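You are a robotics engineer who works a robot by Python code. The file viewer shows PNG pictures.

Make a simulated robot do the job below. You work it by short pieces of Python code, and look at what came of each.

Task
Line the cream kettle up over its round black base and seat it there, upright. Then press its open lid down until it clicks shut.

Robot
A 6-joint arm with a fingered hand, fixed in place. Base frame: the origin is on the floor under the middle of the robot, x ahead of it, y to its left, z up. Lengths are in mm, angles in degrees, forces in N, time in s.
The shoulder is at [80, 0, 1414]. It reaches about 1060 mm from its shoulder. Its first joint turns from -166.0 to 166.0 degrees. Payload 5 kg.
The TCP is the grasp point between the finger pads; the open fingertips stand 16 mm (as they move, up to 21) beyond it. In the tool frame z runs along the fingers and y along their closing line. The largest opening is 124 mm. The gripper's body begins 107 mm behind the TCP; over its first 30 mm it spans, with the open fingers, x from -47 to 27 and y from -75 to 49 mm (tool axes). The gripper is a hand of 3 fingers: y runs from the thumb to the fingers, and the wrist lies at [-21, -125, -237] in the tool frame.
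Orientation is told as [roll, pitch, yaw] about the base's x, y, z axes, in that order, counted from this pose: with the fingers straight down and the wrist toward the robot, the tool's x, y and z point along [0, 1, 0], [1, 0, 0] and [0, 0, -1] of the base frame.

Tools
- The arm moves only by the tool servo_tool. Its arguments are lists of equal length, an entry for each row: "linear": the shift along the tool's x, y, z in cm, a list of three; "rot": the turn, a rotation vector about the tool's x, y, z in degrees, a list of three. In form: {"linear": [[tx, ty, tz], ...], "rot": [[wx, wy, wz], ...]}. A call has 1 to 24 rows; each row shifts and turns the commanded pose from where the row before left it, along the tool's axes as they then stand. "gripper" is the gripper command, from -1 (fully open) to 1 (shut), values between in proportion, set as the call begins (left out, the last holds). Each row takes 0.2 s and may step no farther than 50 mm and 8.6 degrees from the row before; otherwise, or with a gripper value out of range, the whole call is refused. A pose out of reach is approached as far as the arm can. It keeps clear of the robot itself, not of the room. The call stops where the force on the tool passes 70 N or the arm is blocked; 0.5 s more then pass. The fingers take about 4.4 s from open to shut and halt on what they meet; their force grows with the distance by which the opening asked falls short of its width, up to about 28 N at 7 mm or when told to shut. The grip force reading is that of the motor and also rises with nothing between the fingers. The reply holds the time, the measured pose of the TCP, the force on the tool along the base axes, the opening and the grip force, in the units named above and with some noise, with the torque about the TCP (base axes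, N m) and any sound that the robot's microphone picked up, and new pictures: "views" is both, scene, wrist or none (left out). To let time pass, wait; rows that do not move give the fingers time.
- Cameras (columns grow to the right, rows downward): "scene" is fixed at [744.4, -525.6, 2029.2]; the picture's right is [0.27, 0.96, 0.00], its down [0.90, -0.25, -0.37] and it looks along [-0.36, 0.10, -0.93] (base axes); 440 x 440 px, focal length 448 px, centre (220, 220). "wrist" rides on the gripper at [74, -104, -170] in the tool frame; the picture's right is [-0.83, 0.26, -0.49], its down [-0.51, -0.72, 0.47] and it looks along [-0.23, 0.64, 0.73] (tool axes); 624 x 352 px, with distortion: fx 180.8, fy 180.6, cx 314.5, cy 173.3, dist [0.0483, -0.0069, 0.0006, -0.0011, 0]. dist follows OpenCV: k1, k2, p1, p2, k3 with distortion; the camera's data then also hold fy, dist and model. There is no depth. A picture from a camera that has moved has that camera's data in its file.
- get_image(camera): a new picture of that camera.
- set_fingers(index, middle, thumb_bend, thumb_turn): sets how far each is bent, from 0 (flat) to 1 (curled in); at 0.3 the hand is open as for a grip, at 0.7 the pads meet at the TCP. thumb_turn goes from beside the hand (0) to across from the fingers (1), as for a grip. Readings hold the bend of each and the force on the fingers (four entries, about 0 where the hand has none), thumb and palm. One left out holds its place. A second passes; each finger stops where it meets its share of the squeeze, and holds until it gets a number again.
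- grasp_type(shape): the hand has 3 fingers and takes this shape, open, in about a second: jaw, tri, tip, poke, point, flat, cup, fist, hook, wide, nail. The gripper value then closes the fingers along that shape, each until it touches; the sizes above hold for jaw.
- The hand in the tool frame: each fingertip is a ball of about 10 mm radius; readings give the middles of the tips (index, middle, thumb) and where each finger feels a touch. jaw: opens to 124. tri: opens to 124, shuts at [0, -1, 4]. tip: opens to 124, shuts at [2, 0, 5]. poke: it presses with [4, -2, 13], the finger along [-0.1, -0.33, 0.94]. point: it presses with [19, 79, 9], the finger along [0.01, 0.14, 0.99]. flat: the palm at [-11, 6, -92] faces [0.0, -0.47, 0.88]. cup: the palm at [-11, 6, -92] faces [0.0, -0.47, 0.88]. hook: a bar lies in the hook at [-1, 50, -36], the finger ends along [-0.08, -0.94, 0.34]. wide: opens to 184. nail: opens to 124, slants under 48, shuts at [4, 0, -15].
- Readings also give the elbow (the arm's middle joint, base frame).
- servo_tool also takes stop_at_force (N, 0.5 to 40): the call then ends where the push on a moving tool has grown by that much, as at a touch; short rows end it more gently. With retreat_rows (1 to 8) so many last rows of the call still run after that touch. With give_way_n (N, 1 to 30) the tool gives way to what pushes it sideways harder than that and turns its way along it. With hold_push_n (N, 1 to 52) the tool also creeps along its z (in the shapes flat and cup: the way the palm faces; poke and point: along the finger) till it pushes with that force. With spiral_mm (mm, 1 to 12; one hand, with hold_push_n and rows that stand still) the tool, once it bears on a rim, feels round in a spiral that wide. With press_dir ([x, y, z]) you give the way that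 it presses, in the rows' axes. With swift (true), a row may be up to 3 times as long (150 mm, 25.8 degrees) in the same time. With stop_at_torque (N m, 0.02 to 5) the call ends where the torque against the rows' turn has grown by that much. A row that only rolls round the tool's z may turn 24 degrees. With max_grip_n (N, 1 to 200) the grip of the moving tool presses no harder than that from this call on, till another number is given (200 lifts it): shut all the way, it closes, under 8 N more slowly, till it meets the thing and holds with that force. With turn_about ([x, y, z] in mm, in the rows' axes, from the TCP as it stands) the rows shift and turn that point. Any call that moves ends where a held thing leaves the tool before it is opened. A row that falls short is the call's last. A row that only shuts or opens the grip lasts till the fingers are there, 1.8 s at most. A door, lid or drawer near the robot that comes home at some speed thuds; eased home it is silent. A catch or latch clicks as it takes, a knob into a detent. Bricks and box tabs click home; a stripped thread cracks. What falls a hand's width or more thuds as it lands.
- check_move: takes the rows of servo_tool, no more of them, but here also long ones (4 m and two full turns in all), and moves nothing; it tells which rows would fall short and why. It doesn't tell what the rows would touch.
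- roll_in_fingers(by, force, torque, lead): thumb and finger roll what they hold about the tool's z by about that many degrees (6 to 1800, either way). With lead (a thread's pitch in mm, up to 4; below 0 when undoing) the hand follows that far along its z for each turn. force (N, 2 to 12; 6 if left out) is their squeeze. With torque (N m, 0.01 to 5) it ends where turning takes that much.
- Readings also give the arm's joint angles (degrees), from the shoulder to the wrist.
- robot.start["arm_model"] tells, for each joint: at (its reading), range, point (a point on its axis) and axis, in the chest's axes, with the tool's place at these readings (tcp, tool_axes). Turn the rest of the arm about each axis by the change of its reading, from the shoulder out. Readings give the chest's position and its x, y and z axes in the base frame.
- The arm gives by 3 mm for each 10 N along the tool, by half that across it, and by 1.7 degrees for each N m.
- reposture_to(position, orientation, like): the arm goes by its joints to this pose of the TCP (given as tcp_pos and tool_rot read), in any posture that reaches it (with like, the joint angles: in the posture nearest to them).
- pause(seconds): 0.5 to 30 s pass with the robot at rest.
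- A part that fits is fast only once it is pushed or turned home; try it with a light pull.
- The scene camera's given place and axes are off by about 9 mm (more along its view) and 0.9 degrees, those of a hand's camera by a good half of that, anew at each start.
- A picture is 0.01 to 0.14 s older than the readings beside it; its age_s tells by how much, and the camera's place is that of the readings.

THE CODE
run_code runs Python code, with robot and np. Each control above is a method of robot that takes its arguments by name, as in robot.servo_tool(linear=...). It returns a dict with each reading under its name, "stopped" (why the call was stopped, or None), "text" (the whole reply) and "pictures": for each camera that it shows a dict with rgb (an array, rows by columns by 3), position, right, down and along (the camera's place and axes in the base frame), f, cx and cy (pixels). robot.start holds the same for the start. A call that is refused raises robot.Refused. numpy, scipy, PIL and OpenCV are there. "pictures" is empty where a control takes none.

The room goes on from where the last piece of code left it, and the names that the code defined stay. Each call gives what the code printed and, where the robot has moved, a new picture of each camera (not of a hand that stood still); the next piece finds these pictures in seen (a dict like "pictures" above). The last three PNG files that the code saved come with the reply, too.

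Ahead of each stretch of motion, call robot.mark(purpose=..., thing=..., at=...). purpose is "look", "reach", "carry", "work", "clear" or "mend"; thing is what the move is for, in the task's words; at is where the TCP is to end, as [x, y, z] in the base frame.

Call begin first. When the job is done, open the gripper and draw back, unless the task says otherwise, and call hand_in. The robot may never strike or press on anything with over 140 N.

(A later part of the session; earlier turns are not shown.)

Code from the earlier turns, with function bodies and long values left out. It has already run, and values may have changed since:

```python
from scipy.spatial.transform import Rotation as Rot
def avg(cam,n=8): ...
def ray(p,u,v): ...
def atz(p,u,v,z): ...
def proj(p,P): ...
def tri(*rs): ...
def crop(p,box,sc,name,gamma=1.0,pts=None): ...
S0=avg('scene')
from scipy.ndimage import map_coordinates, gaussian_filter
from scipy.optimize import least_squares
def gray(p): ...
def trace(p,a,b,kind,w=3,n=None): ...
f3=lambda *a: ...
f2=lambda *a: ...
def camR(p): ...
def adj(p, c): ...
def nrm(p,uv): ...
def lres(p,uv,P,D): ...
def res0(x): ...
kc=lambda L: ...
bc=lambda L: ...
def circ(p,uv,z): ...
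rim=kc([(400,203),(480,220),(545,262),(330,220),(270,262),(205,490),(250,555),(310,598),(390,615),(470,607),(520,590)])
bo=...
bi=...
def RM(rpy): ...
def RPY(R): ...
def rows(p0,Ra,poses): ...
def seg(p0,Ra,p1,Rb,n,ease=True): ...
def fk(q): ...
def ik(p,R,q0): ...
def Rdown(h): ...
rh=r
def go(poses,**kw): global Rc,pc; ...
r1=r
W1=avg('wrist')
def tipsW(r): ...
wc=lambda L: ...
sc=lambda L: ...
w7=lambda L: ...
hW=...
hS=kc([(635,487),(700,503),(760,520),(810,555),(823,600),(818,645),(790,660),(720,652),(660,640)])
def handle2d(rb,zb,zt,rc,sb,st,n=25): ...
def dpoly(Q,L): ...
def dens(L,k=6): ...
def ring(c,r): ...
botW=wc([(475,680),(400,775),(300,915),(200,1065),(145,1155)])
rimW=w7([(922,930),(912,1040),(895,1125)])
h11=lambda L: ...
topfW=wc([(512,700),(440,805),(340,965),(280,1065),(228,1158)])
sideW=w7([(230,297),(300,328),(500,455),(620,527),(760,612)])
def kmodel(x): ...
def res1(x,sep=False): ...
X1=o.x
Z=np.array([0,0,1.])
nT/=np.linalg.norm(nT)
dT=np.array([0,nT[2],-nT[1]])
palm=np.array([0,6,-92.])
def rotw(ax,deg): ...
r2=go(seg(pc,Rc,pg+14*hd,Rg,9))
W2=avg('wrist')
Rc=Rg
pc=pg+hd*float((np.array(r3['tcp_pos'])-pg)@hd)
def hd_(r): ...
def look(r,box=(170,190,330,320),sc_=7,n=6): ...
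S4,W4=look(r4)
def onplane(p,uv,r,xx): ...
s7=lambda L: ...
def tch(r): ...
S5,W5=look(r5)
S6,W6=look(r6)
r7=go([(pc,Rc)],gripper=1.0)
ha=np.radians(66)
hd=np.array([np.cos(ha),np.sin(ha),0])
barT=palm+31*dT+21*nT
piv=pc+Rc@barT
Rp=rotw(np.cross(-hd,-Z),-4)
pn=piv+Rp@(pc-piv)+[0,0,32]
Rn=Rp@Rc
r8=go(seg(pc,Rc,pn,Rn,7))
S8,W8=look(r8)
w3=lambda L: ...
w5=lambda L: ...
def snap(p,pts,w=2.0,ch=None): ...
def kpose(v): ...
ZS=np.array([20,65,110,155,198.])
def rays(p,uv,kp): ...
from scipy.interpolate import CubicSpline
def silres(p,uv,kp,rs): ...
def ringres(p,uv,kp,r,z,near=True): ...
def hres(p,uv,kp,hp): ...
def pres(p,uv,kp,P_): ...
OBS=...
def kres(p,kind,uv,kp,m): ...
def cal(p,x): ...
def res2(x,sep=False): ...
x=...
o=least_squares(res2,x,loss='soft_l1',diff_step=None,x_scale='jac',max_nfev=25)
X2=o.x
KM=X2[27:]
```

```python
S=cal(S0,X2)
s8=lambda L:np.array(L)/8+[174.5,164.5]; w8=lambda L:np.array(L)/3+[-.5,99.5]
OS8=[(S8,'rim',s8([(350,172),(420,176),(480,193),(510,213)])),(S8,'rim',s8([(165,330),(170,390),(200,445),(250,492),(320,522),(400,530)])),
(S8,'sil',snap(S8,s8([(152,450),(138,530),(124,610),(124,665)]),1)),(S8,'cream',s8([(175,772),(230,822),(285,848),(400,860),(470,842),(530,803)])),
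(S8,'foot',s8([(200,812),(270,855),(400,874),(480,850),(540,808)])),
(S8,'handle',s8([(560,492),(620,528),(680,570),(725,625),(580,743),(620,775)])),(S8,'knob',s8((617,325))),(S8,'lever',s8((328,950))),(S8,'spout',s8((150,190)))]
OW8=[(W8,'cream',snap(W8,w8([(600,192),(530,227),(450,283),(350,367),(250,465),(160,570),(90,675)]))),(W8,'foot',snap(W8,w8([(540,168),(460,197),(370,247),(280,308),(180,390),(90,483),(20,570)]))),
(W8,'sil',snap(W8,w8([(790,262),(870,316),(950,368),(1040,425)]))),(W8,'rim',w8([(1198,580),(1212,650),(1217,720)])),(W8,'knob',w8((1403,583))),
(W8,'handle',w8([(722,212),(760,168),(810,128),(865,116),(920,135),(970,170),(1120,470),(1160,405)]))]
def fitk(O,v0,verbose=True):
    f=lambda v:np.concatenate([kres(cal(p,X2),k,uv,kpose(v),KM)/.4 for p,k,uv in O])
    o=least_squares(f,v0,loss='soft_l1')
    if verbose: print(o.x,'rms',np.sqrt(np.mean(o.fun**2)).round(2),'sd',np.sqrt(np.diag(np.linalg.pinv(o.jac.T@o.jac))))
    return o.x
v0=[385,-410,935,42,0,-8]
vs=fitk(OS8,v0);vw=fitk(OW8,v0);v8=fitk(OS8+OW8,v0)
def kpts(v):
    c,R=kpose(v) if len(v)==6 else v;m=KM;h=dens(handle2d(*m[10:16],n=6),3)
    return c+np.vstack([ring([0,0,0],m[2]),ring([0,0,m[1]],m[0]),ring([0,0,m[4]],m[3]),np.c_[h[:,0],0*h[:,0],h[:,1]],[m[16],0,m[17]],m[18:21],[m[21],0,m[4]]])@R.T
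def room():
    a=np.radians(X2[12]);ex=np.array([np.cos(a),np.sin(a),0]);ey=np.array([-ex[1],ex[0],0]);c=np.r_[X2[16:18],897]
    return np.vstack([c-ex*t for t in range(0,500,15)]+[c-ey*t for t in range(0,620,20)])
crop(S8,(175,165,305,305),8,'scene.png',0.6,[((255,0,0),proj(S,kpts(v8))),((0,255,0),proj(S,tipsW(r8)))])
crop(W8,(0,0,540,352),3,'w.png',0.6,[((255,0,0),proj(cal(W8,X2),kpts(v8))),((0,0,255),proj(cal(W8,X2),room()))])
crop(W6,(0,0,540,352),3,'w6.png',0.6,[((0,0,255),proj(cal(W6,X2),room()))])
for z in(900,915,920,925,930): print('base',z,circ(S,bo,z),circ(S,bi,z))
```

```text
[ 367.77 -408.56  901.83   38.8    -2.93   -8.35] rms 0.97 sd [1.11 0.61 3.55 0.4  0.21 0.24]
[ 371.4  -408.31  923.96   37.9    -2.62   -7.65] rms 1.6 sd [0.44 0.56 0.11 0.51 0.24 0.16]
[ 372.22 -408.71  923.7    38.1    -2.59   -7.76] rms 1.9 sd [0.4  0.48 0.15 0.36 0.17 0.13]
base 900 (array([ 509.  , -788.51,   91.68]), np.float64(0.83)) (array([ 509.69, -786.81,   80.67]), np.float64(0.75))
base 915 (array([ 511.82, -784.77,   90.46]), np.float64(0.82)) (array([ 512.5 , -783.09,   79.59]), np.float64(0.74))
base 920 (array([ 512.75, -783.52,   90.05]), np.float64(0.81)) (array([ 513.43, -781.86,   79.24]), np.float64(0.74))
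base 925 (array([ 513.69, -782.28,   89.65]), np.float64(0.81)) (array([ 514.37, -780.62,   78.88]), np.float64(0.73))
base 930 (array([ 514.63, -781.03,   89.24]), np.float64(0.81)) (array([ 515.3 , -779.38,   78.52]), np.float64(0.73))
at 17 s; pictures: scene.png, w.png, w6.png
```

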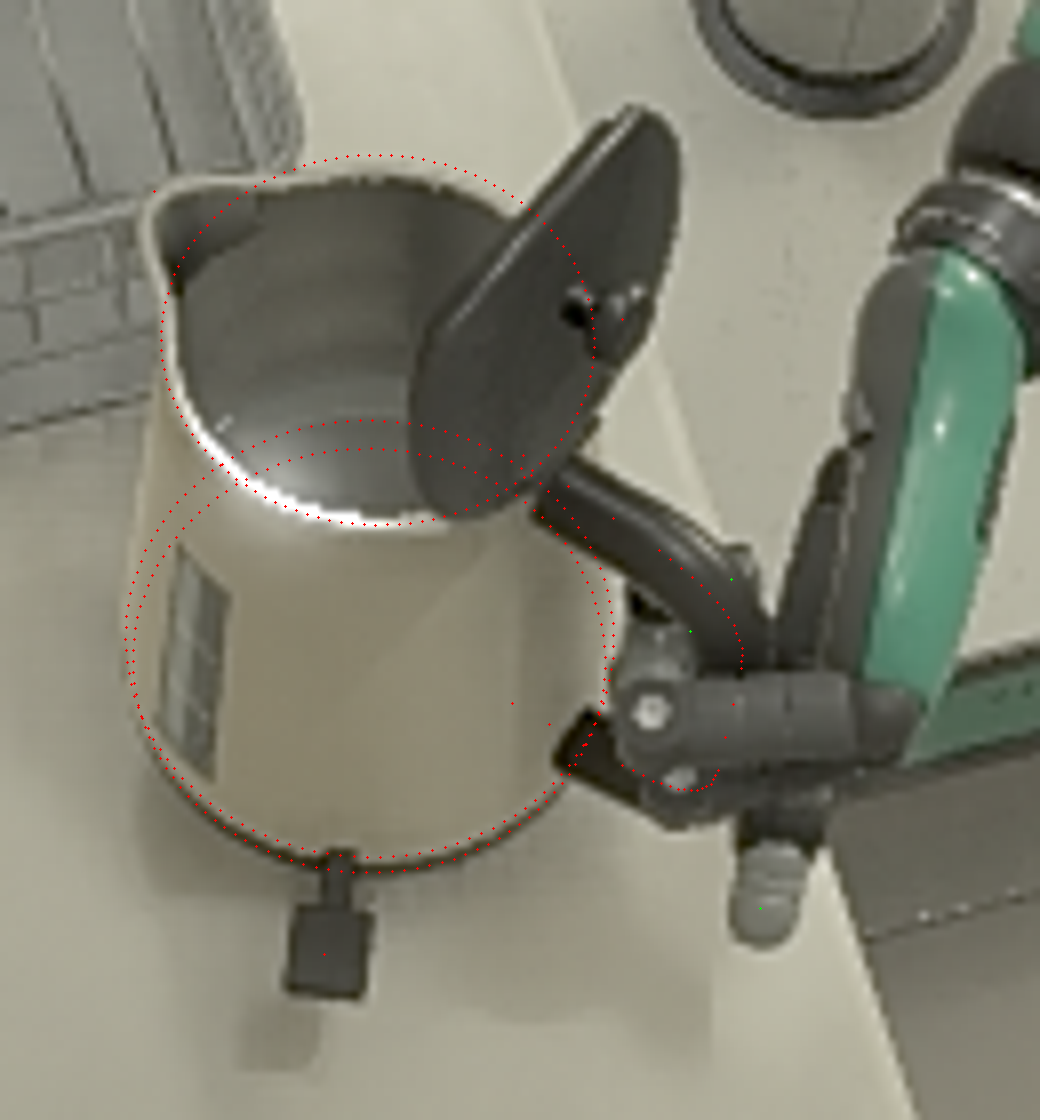

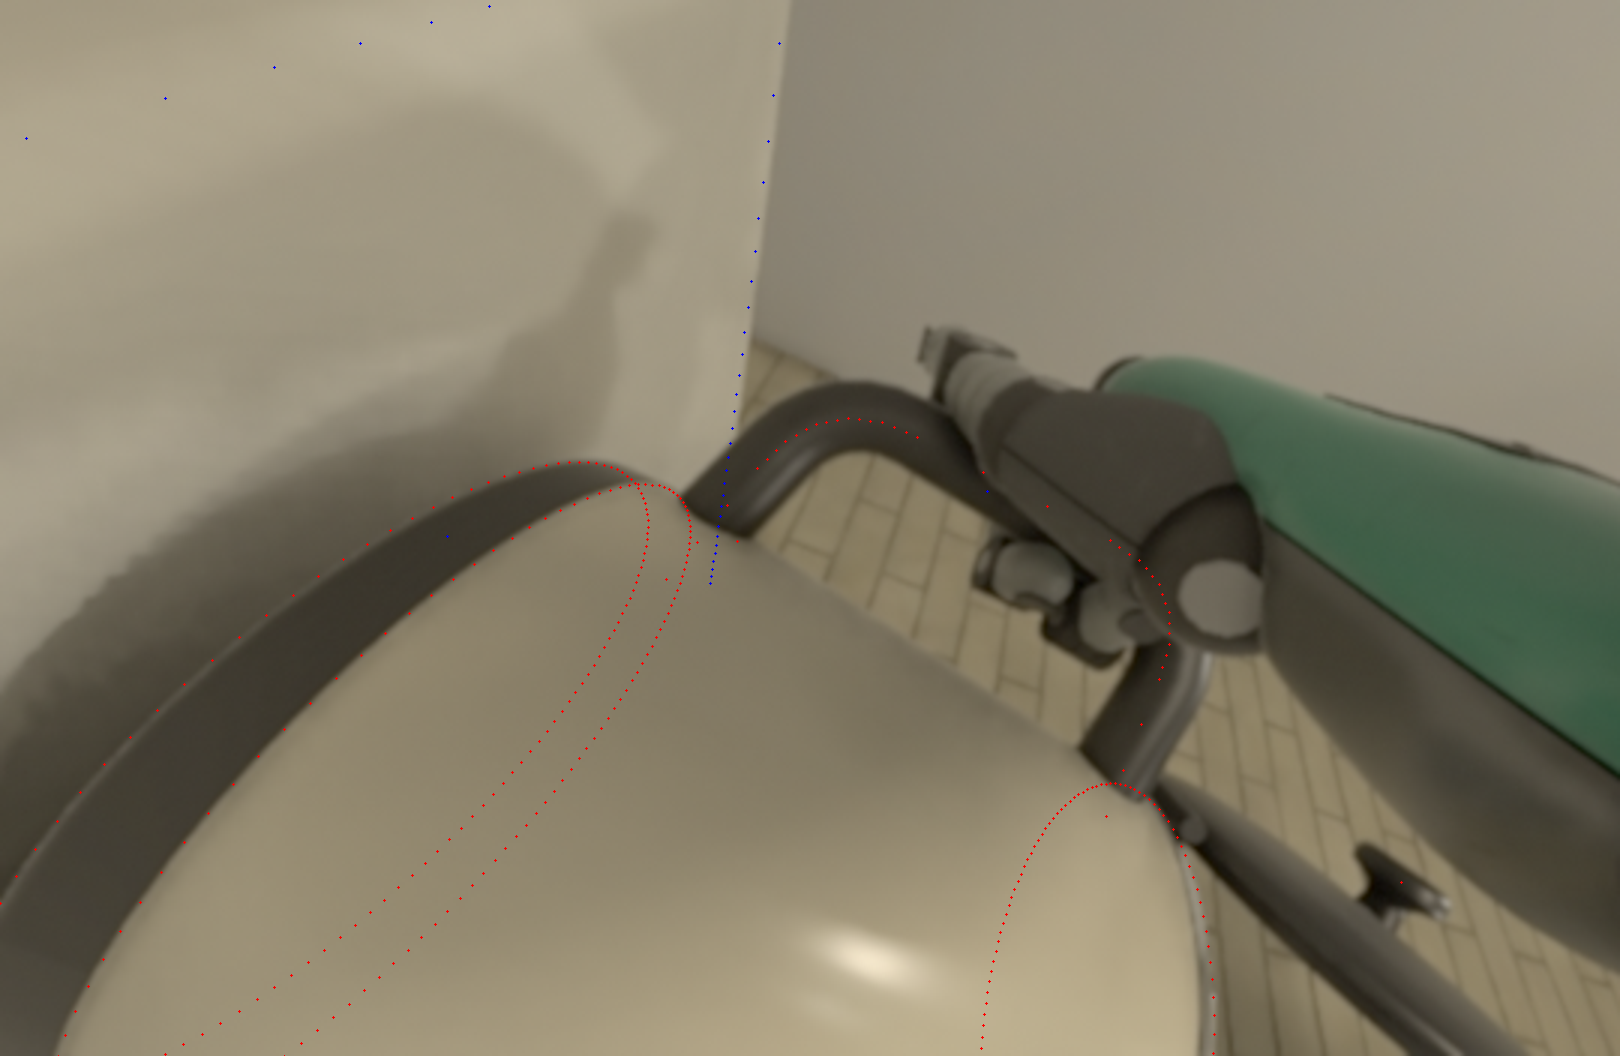

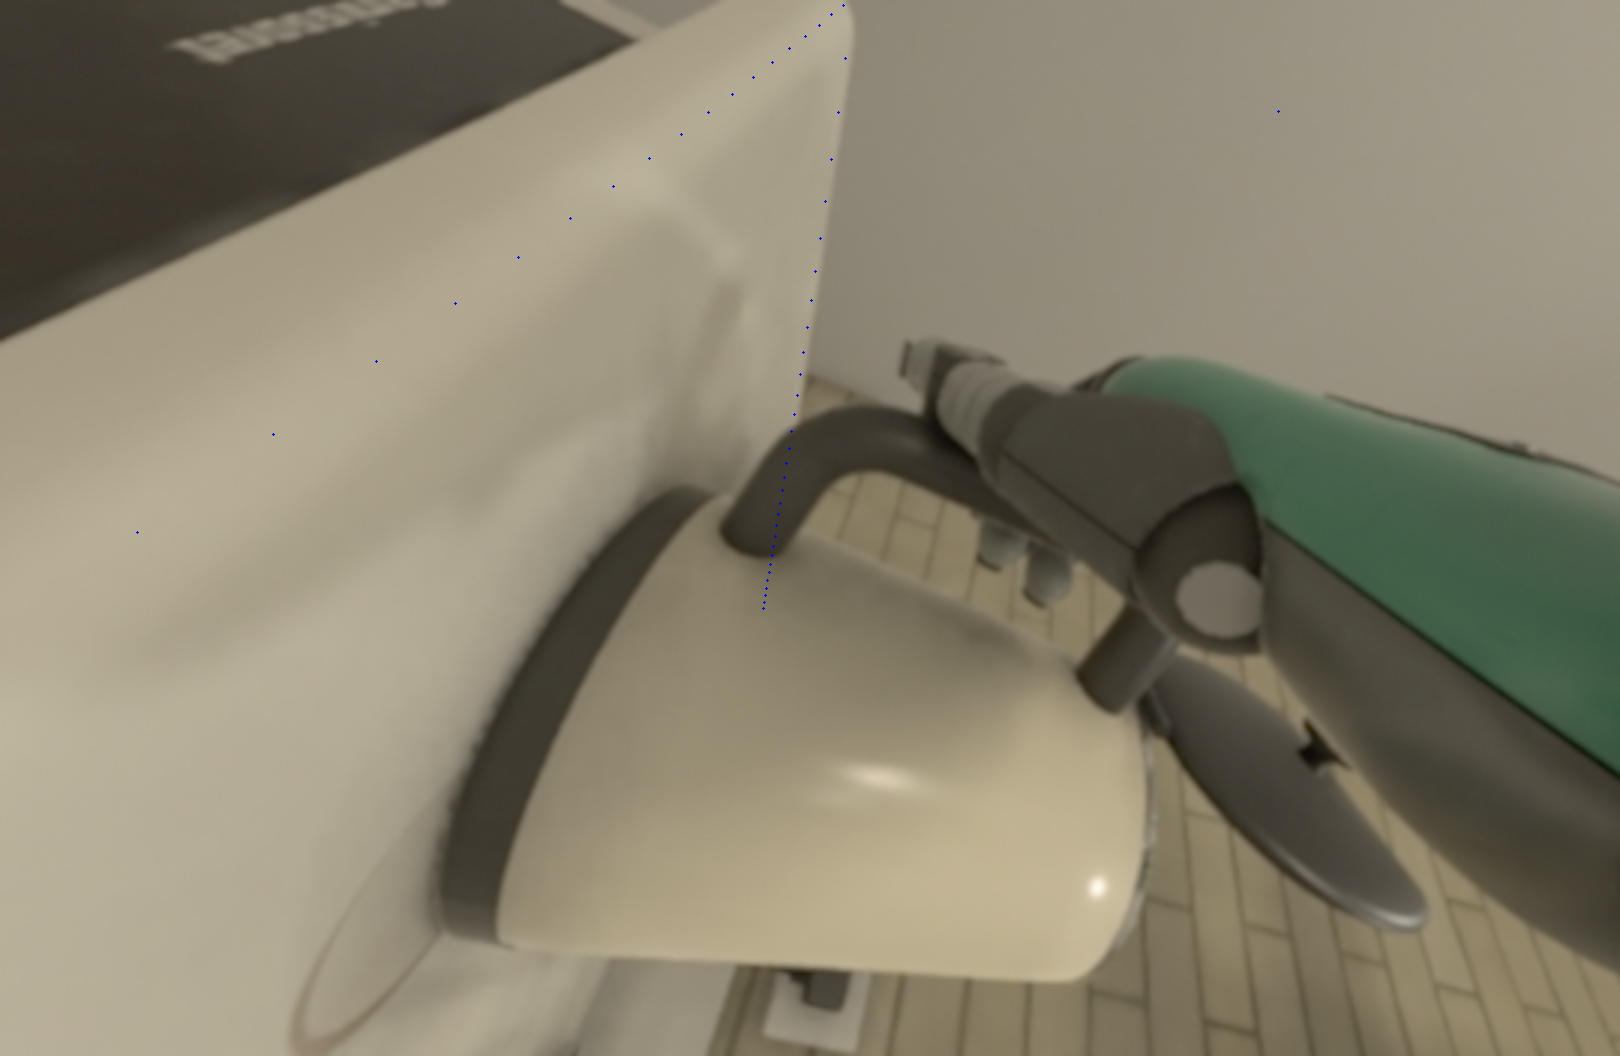

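```python
def inhand(v,r):
    c,R=kpose(v);Rt=RM(r['tool_rot']);return Rt.T@(c-r['tcp_pos']),Rt.T@R
def tool_for(v,ih):
    c,R=kpose(v);Rt=R@ih[1].T;return c-Rt@ih[0],Rt
ih=inhand(v8,r8);BC=np.array([513,-782.5])
sm=lambda t:(lambda u:3*u*u-2*u**3)(np.clip(t,0,1))
def carry(yaw,n=22):
    out=[]
    for i in range(1,n+1):
        t=i/n;a=sm(t);b=sm(t/.55)
        v=np.r_[v8[:2]+(BC-v8[:2])*a,v8[2]+(968-v8[2])*b,v8[3]+(yaw-v8[3])*a,v8[4:]*(1-b)]
        out.append(tool_for(v,ih))
    return out
for yaw in(28,38,50):
    q=np.array(r8['joint angles']);print(yaw)
    path=carry(yaw)
    for p_,R_ in path[3::6]+[tool_for([*BC,918,yaw,0,0],ih)]:
        q,e=ik(p_,R_,q);pts=fk(q)[2];print(p_.round(),RPY(R_).round(),q.round(),round(e,1),pts[3].round(),pts[5].round(),(p_+R_@[74,-104,-170]).round())
```

```text
28
[ 453. -424. 1069.] [-83.  -3.  -2.] [ 36. -10.   0. 125. -35. -34. -52.] 0.0 [ 52.  21. 999.] [ 335. -187. 1116.] [ 358. -242. 1013.]
[ 514. -562. 1093.] [-81.   3.  -6.] [ 44.  12.   0. 107. -23. -40. -66.] 0.0 [ 168.  -84. 1015.] [ 416. -320. 1157.] [ 426. -373. 1051.]
[ 570. -712. 1095.] [-81.   3. -10.] [ 49.  33.   0.  75. -28. -31. -60.] 0.0 [ 249. -192. 1085.] [ 489. -464. 1161.] [ 495. -517. 1055.]
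[ 596. -783. 1095.] [-81.   3. -11.] [ 50.  45.   0.  53. -40. -22. -47.] 0.0 [ 286. -248. 1150.] [ 523. -533. 1161.] [ 527. -586. 1055.]
[ 596. -783. 1045.] [-81.   3. -11.] [ 50.  46.   0.  44. -57. -17. -29.] 0.0 [ 288. -250. 1153.] [ 523. -533. 1111.] [ 527. -586. 1005.]
38
[ 453. -423. 1069.] [-83.  -3.  -1.] [ 37. -11.   0. 125. -33. -33. -54.] 0.0 [ 50.  23. 999.] [ 331. -187. 1115.] [ 355. -243. 1013.]
[ 513. -556. 1093.] [-81.   3.  -1.] [ 45.  10.   0. 109. -14. -39. -74.] 0.0 [ 158.  -79. 1012.] [ 397. -322. 1156.] [ 411. -374. 1051.]
[ 569. -701. 1095.] [-81.   3.  -1.] [ 51.  29.   0.  81.  -6. -29. -81.] 0.0 [ 229. -186. 1072.] [ 453. -467. 1161.] [ 467. -518. 1055.]
[ 595. -769. 1095.] [-81.   3.  -1.] [ 53.  40.   0.  62.  -3. -21. -84.] 0.0 [ 259. -240. 1124.] [ 479. -535. 1161.] [ 493. -587. 1055.]
[ 595. -769. 1045.] [-81.   3.  -1.] [ 53.  40.   0.  54.  -5. -14. -82.] 0.0 [ 258. -238. 1122.] [ 479. -535. 1111.] [ 493. -587. 1005.]
50
[ 453. -422. 1069.] [-83.  -2.  -0.] [ 37. -11.   0. 125. -30. -32. -56.] 0.0 [ 47.  25. 999.] [ 327. -188. 1115.] [ 352. -243. 1013.]
[ 512. -549. 1093.] [-81.   3.   4.] [ 48.   8.   0. 111.  -2. -38. -85.] 0.0 [ 147.  -74. 1009.] [ 375. -326. 1156.] [ 394. -377. 1051.]
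[ 565. -687. 1095.] [-81.   3.   8.] [  55.   27.    0.   85.   20.  -33. -105.] 0.0 [ 208. -183. 1062.] [ 412. -476. 1161.] [ 434. -525. 1055.]
[ 590. -752. 1095.] [-81.   3.  11.] [  58.   37.    0.   67.   33.  -28. -120.] 0.0 [ 232. -238. 1108.] [ 428. -547. 1161.] [ 452. -595. 1055.]
[ 590. -752. 1045.] [-81.   3.  11.] [  58.   36.    0.   61.   43.  -22. -130.] 0.0 [ 230. -235. 1104.] [ 428. -547. 1111.] [ 452. -595. 1005.]
at 17 s; pictures: none, as the robot has not moved
```

```python
path=carry(41)
robot.mark(purpose="carry",thing="cream kettle",at=tool_for([*BC,918,41,0,0],ih)[0].tolist())
r9=go(path)
print(hd_(r9),tch(r9))
def kfrom(r,ih):
    Rt=RM(r['tool_rot']);return np.array(r['tcp_pos'])+Rt@ih[0],Rt@ih[1]
S9=avg('scene');W9=avg('wrist')
B3=np.vstack([ring([*BC,918],79),ring([*BC,924],90)])
crop(S9,(0,250,180,400),7,'scene.png',0.6,[((255,0,0),proj(S,kpts(kfrom(r9,ih))))])
crop(W9,(0,60,540,352),3,'w.png',0.6,[((255,0,0),proj(cal(W9,X2),kpts(kfrom(r9,ih)))),((0,0,255),proj(cal(W9,X2),B3))])
```

```text
t: 22.6
tcp_pos: [593.7, -763.7, 1093.9]
tool_rot: [-80.9, 3.2, 1.8]
contact_force: [0.2, 0.4, -14.3]
ft_torque: [-0.29, -1.3, 0.04]
opening: 0.0
finger_force: 28.6
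shape: hook
bend: [0.98, 1.0, 0.75, 0.11]
finger forces: [33.8, 38.1, 0.1, 0.0, 25.8, 0.0]
fingertips: [[11.1, -11.1, -67.1], [-12.9, -12.7, -80.6], [59.6, 63.1, -55.1]]
touch: [[14.3, 19.5, -63.4], [-15.3, -7.7, -74.2], [44.2, 18.8, -69.3]]
joint angles: [54.3, 39.2, 0.0, 63.5, 7.9, -22.1, -94.9]
elbow: [250.7, -237.0, 1116.1]
joints allow a turn about the tool's z of: [20.0, -90.0]
chest position: [0.8, -1.2, 1413.2]
chest axes: [[1.0, 0.0, -0.0003], [0.0, 1.0, 0.0006], [0.0003, -0.0006, 1.0]]
[(11, -3, 30), (-13, -11, 19), (60, 68, 6)] [(14, 25, 19), (-15, -4, 22), (44, 22, 14)]
at 23 s; pictures: scene, wrist, scene.png, w.png
```

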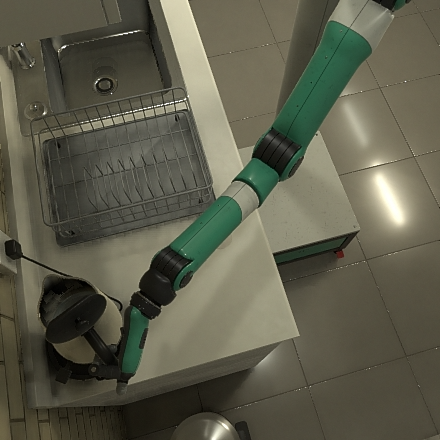

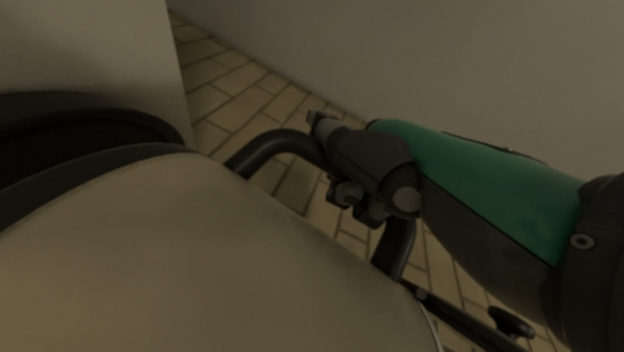

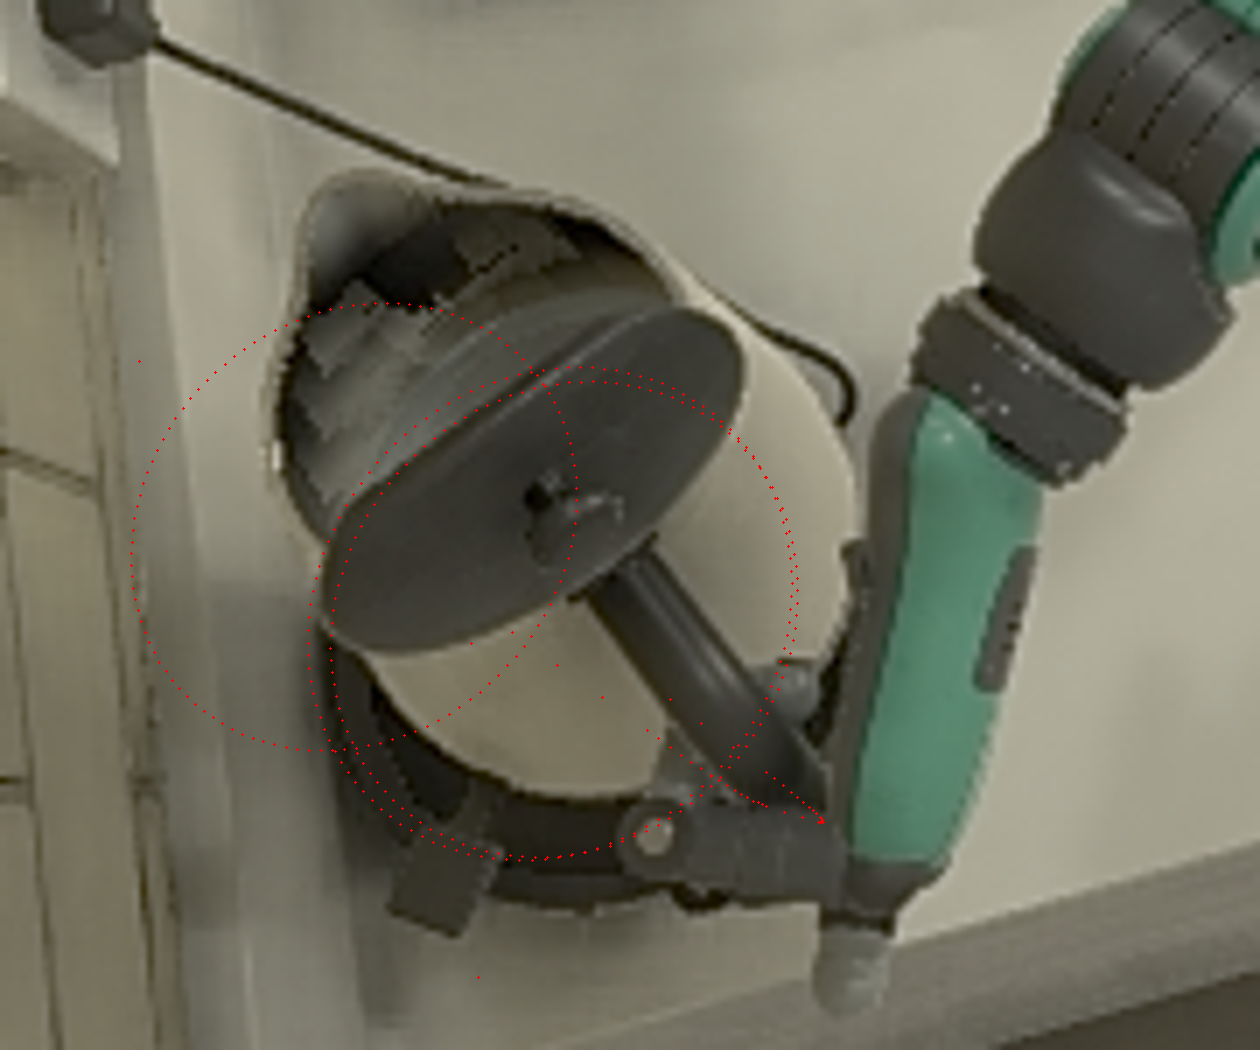

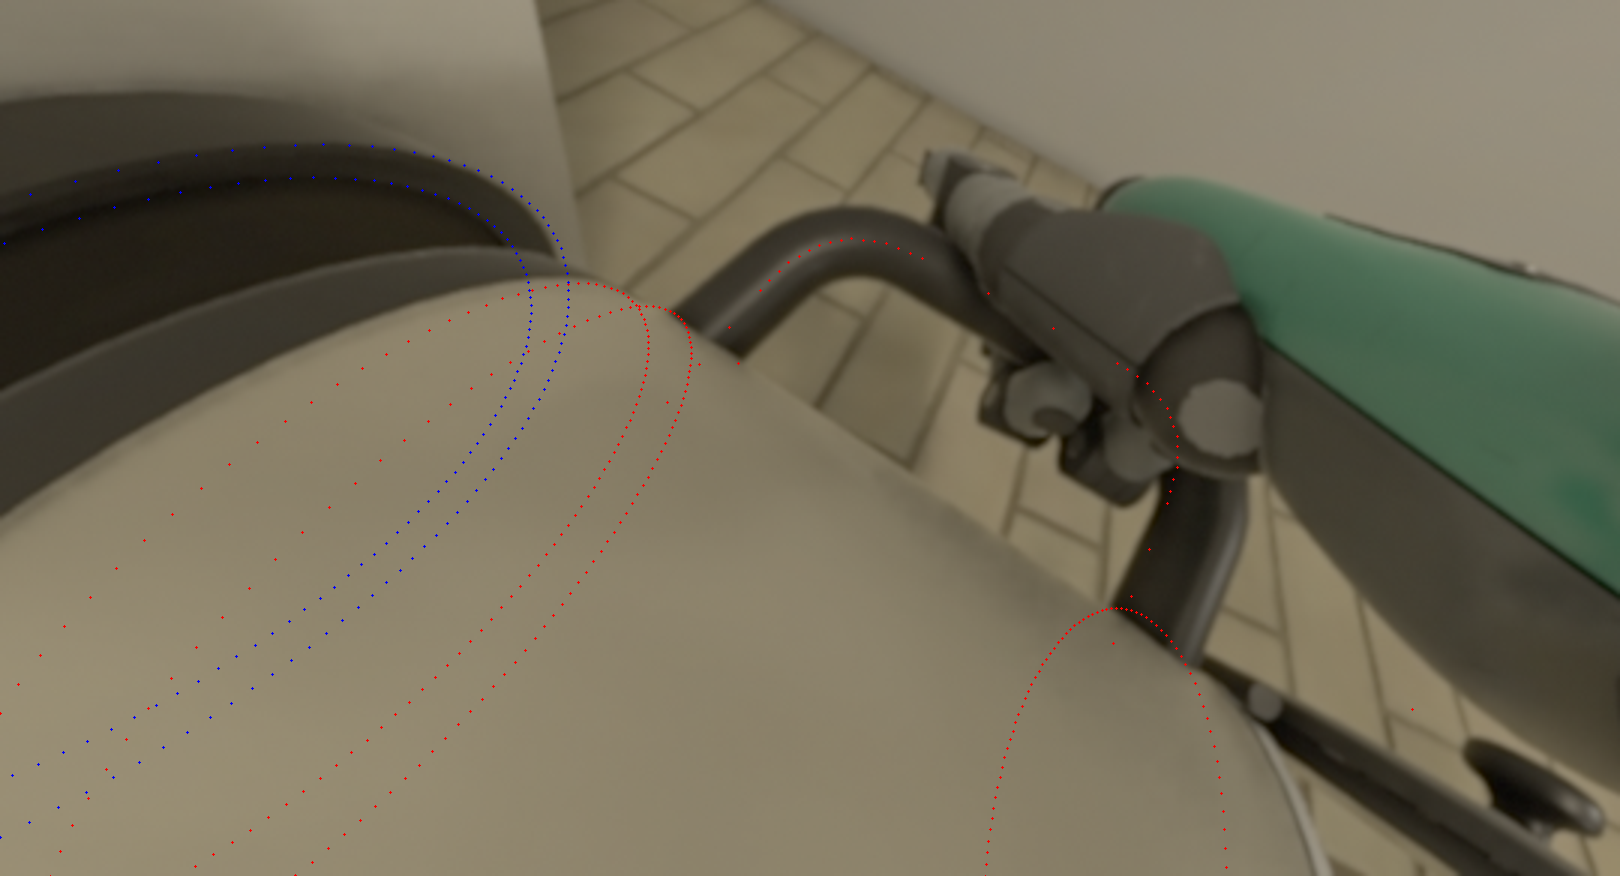

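```python
s9=lambda L:np.array(L)/7+[-.5,249.5]; w9=lambda L:np.array(L)/3+[-.5,59.5]
OS9=[(S9,'rim',s9([(520,190),(580,203),(630,228),(670,265)])),(S9,'rim',s9([(275,350),(264,410),(270,470),(295,530)])),
(S9,'sil',snap(S9,s9([(385,700),(440,755),(510,790),(580,801),(630,796)]),1)),(S9,'sil',s9([(848,460),(860,510)])),
(S9,'handle',s9([(615,575),(660,630),(710,695),(760,755)])),(S9,'knob',s9((578,528))),(S9,'lever',s9((445,888))),(S9,'spout',s9((328,180)))]
OW9=[(W9,'cream',snap(W9,w9([(540,277),(460,290),(370,318),(280,356),(190,402),(100,455),(20,505)]))),(W9,'foot',snap(W9,w9([(480,246),(410,251),(330,267),(240,294),(150,329),(60,370),(15,393)]))),
(W9,'sil',snap(W9,w9([(780,387),(870,445),(970,512),(1080,588)]))),(W9,'rim',w9([(1272,735),(1303,795),(1328,860)])),(W9,'knob',w9((1535,786))),
(W9,'handle',w9([(710,330),(750,288),(800,252),(855,241),(910,257),(960,288),(1165,620),(1195,550)]))]
v0=[490,-752,962,18,-4,-5]
vs=fitk(OS9,v0);vw=fitk(OW9,v0);v9=fitk(OS9+OW9,v0)
Wc=cal(W9,X2)
bt=snap(W9,w9([(10,213),(100,183),(200,158),(300,145),(400,150),(480,178),(535,225)]),1.2);bb=snap(W9,w9([(10,103),(100,94),(200,93),(290,100)]));bf=w9([(60,225),(150,198),(250,181),(340,178),(420,192),(480,222)])
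def rb(x,sep=False):
    c=x[:2];r=[dpoly(bo,proj(S,ring([*c,x[2]],x[3])))/.4,dpoly(bi,proj(S,ring([*c,x[4]],x[5])))/.4]
    c=x[:2]+x[7:9]
    r+=[dpoly(bt,proj(Wc,ring([*c,x[2]],x[3])))/.5,dpoly(bf,proj(Wc,ring([*c,x[4]],x[5])))/1,dpoly(bb,proj(Wc,ring([*c,900],x[6])))/1,x[7:9]/2,[(x[6]-x[3])/2]]
    return r if sep else np.concatenate(r)
o=least_squares(rb,[513,-782,924,90,918,79,90,0,0],loss='soft_l1');XB=o.x;print(XB);print(*rb(XB,True),sep='\n')
crop(S9,(0,250,180,400),7,'scene.png',0.6,[((255,0,0),proj(S,kpts(v9)))])
crop(W9,(0,60,540,352),3,'w.png',0.6,[((255,0,0),proj(Wc,kpts(v9)))])
for v,r_ in((v8,r8),(v9,r9)):
    c,R=inhand(v,r_);f=lambda t:np.array([t[0],(t-palm)@dT,(t-palm)@nT]);g=lambda t:np.array([t[0],t@dT,t@nT])
    print('bar',f(c+R@[126.6,0,85]),f(c+R@[126.6,0,145]),'up',g(R[:,2]),'fwd',g(-R[:,0]),'grav',g(RM(r_['tool_rot']).T@-Z))
```

```text
[ 498.93 -762.75  958.39   25.97   -4.96   -3.98] rms 0.98 sd [0.97 1.06 3.43 0.32 0.17 0.22]
[ 500.09 -762.38  963.67   26.19   -4.9    -3.6 ] rms 1.39 sd [0.41 0.49 0.14 0.33 0.21 0.12]
[ 499.68 -762.27  963.77   26.07   -4.95   -3.54] rms 1.44 sd [0.33 0.36 0.14 0.24 0.14 0.09]
[ 512.75 -783.17  921.52   90.01  915.03   79.49   90.67    1.22   -2.38]
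[ 0.32 -0.19 -2.16 -1.27 -0.43  1.43  1.56  0.27 -0.01  0.15 -0.43 -0.43 -0.58  0.28  0.5   0.53]
[ 0.26  0.83 -0.51 -0.65 -0.84  0.28  1.52  0.07 -0.04  0.42 -0.91 -0.9  -0.71  0.74  1.68  0.75]
[-2.02 -1.96  3.65  3.93  2.65 -0.   -2.72]
[-0.32  0.24  0.24  0.14 -0.61 -1.3 ]
[ 0.39  0.01 -0.32 -0.09]
[ 0.61 -1.19]
[np.float64(0.3343968484322346)]
bar [51.   27.79 24.47] [-8.15 20.25 17.74] up [-0.99 -0.13 -0.11] fwd [-0.06 -0.38  0.92] grav [ 0.99 -0.01  0.14]
bar [52.01 28.02 25.29] [-5.78 15.09 15.63] up [-0.96 -0.22 -0.16] fwd [ 0.  -0.6  0.8] grav [0.99 0.12 0.11]
at 23 s; pictures: scene.png, w.png
```

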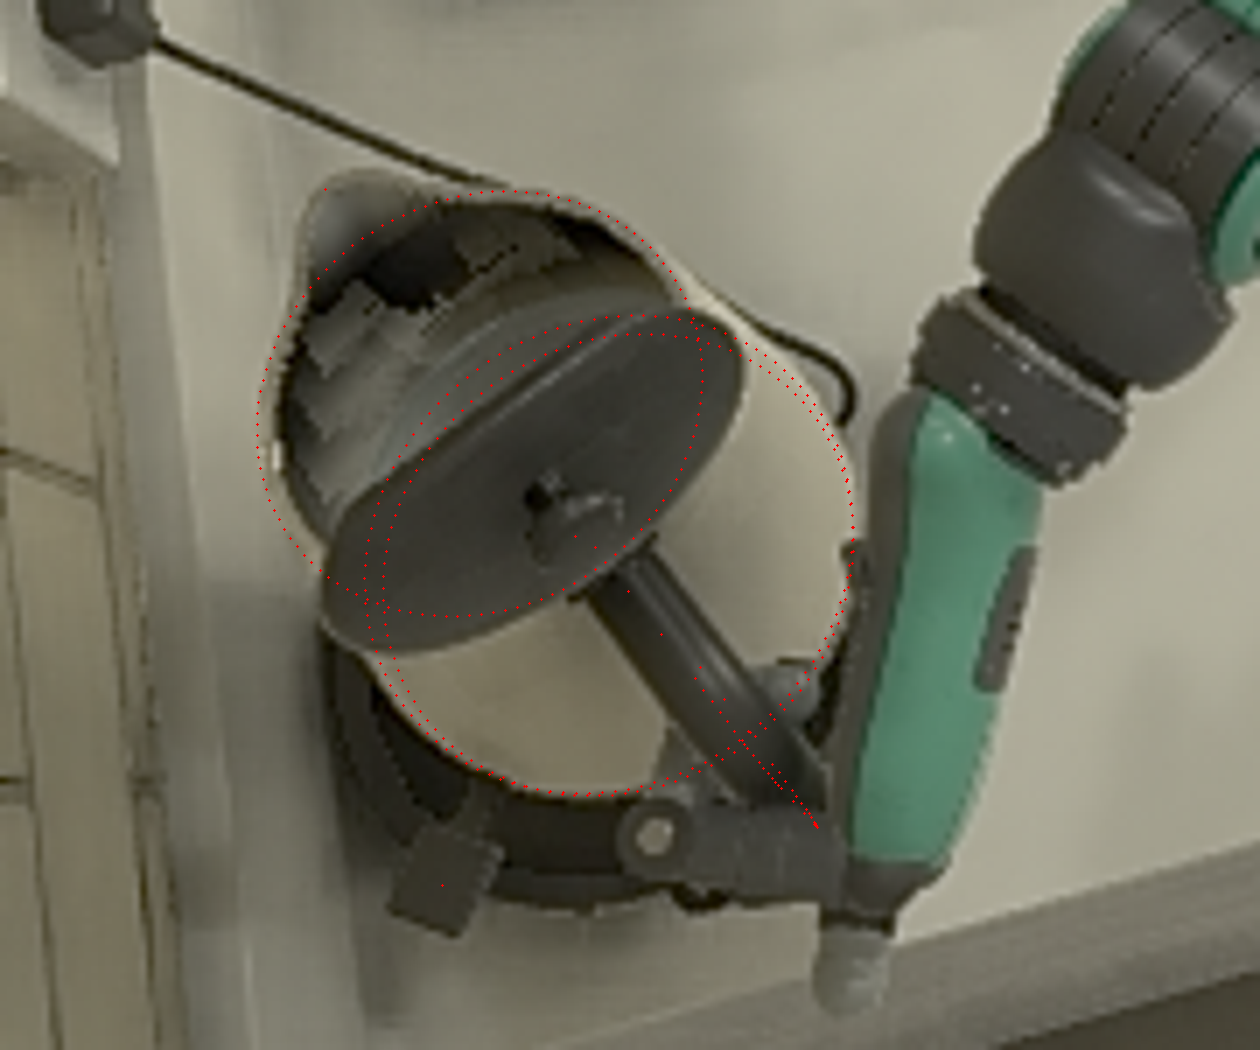

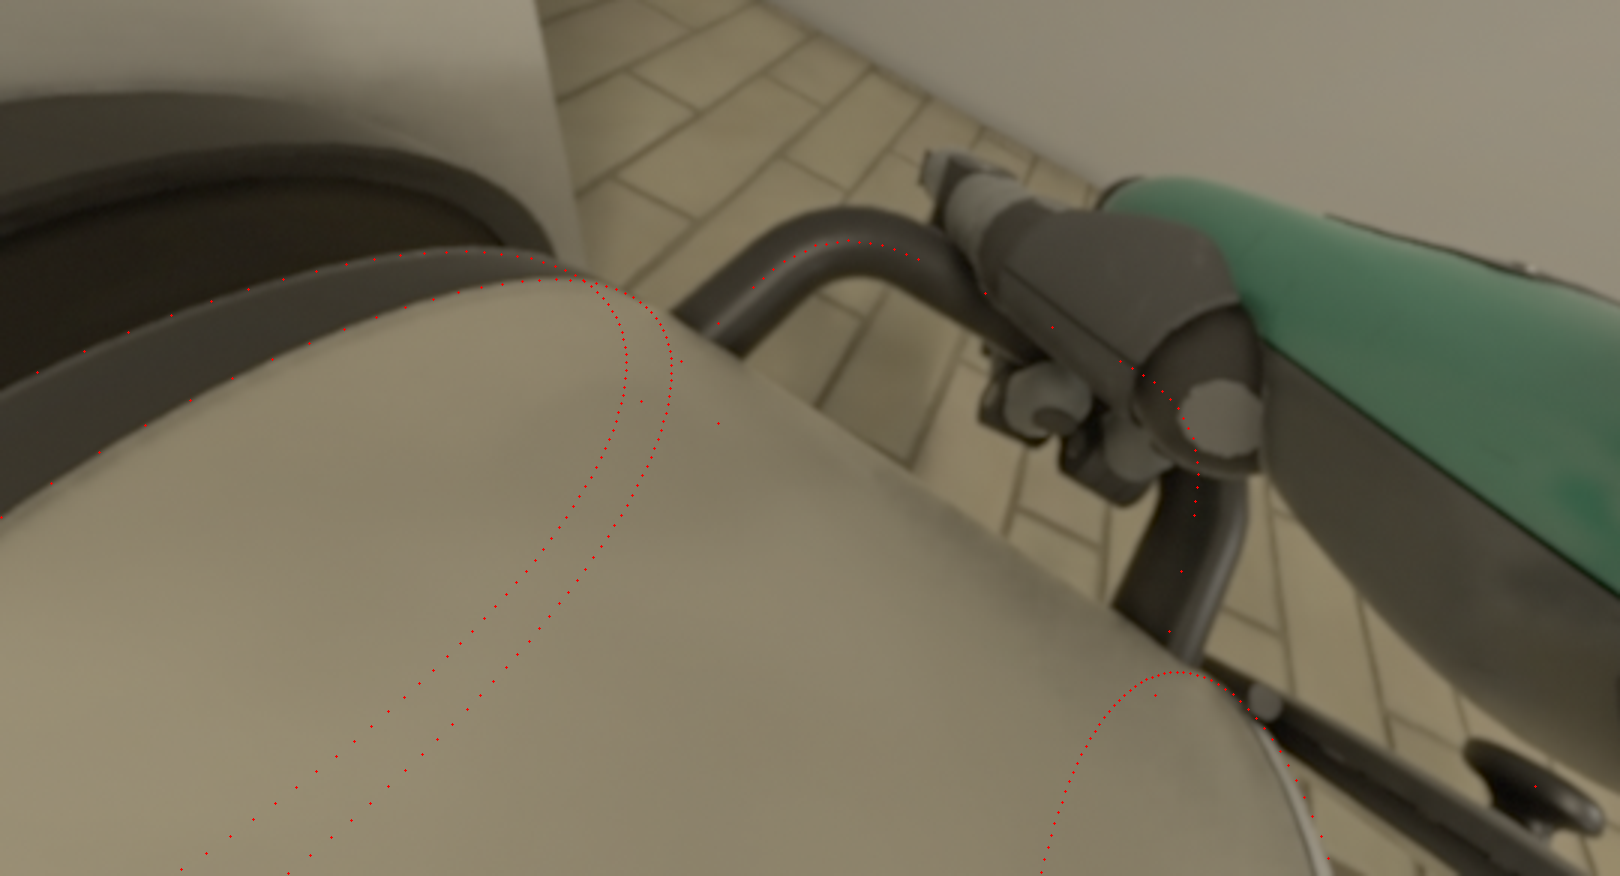

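```python
BC=np.array([513.0,-783.7])
rr=robot.get_image(camera='wrist');print({k:v for k,v in rr.items() if k in('t','tcp_pos','tool_rot','bend')},pc,RPY(Rc))
print(np.abs(seen['wrist']['rgb'].astype(float)-W9['rgb']).mean(),np.abs(rr['pictures']['wrist']['rgb'].astype(float)-W9['rgb']).mean())
ih=inhand(v9,r9)
vt=np.array([*BC,933,27,0,0]);n=9
path=[tool_for(v9+(vt-v9)*np.array([1,1,0,1,1,1])*sm(i/n/.85)+(vt-v9)*np.array([0,0,1,0,0,0])*sm(i/n),ih) for i in range(1,n+1)]
q=np.array(r9['joint angles'])
for p_,R_ in path[2::3]+[tool_for([*BC,910,27,0,0],ih)]:
    q,e=ik(p_,R_,q);print(p_.round(),RPY(R_).round(),q.round(),round(e,1))
robot.mark(purpose="carry",thing="cream kettle",at=tool_for([*BC,915,27,0,0],ih)[0].tolist())
r10=go(path);print(hd_(r10),tch(r10),pc,RPY(Rc))
S10=avg('scene');W10=avg('wrist')
def show(Sx,Wx,kp):
    crop(Sx,(0,250,180,400),7,'scene.png',0.6,[((255,0,0),proj(S,kpts(kp)))])
    crop(Wx,(0,60,540,352),3,'w.png',0.6,[((255,0,0),proj(cal(Wx,X2),kpts(kp)))])
show(S10,W10,kfrom(r10,ih))
```

```text
{} [ 593.77 -764.55 1095.3 ] [-80.89   3.32   1.58]
4.302257096202409 0.6957499423319736
[ 601. -774. 1084.] [-79.   4.   2.] [ 54.  42.   0.  58.   9. -22. -96.] 0.0
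[ 613. -791. 1065.] [-76.   6.   3.] [ 55.  47.   0.  48.  12. -20. -99.] 0.0
[ 615. -794. 1056.] [-76.   7.   3.] [  55.   48.    0.   45.   13.  -19. -101.] 0.0
[ 615. -794. 1033.] [-76.   7.   3.] [  55.   49.    0.   40.   17.  -15. -104.] 0.0
t: 24.6
tcp_pos: [614.5, -794.9, 1056.7]
tool_rot: [-75.7, 6.6, 3.2]
contact_force: [-0.5, -0.2, -14.0]
ft_torque: [-0.27, -1.32, -0.02]
opening: 0.0
finger_force: 28.2
shape: hook
bend: [0.98, 1.0, 0.75, 0.11]
finger forces: [35.0, 36.9, 0.0, 0.0, 25.3, 0.0]
fingertips: [[11.1, -11.1, -67.1], [-12.9, -12.7, -80.6], [59.6, 63.1, -55.1]]
touch: [[13.3, 20.5, -62.5], [-15.2, -7.9, -74.2], [44.4, 19.6, -68.7]]
joint angles: [54.7, 48.1, 0.0, 45.4, 13.1, -19.3, -100.3]
elbow: [273.4, -277.0, 1167.6]
joints allow a turn about the tool's z of: [20.0, -50.0]
chest position: [0.9, -1.2, 1413.2]
chest axes: [[1.0, 0.0, -0.0004], [0.0, 1.0, 0.0006], [0.0004, -0.0006, 1.0]]
[(11, -3, 30), (-13, -11, 19), (60, 68, 6)] [(13, 27, 19), (-15, -4, 22), (44, 23, 14)] [ 615.04 -794.44 1056.48] [-75.81   6.56   3.16]
at 25 s; pictures: scene, wrist, scene.png, w.png
```

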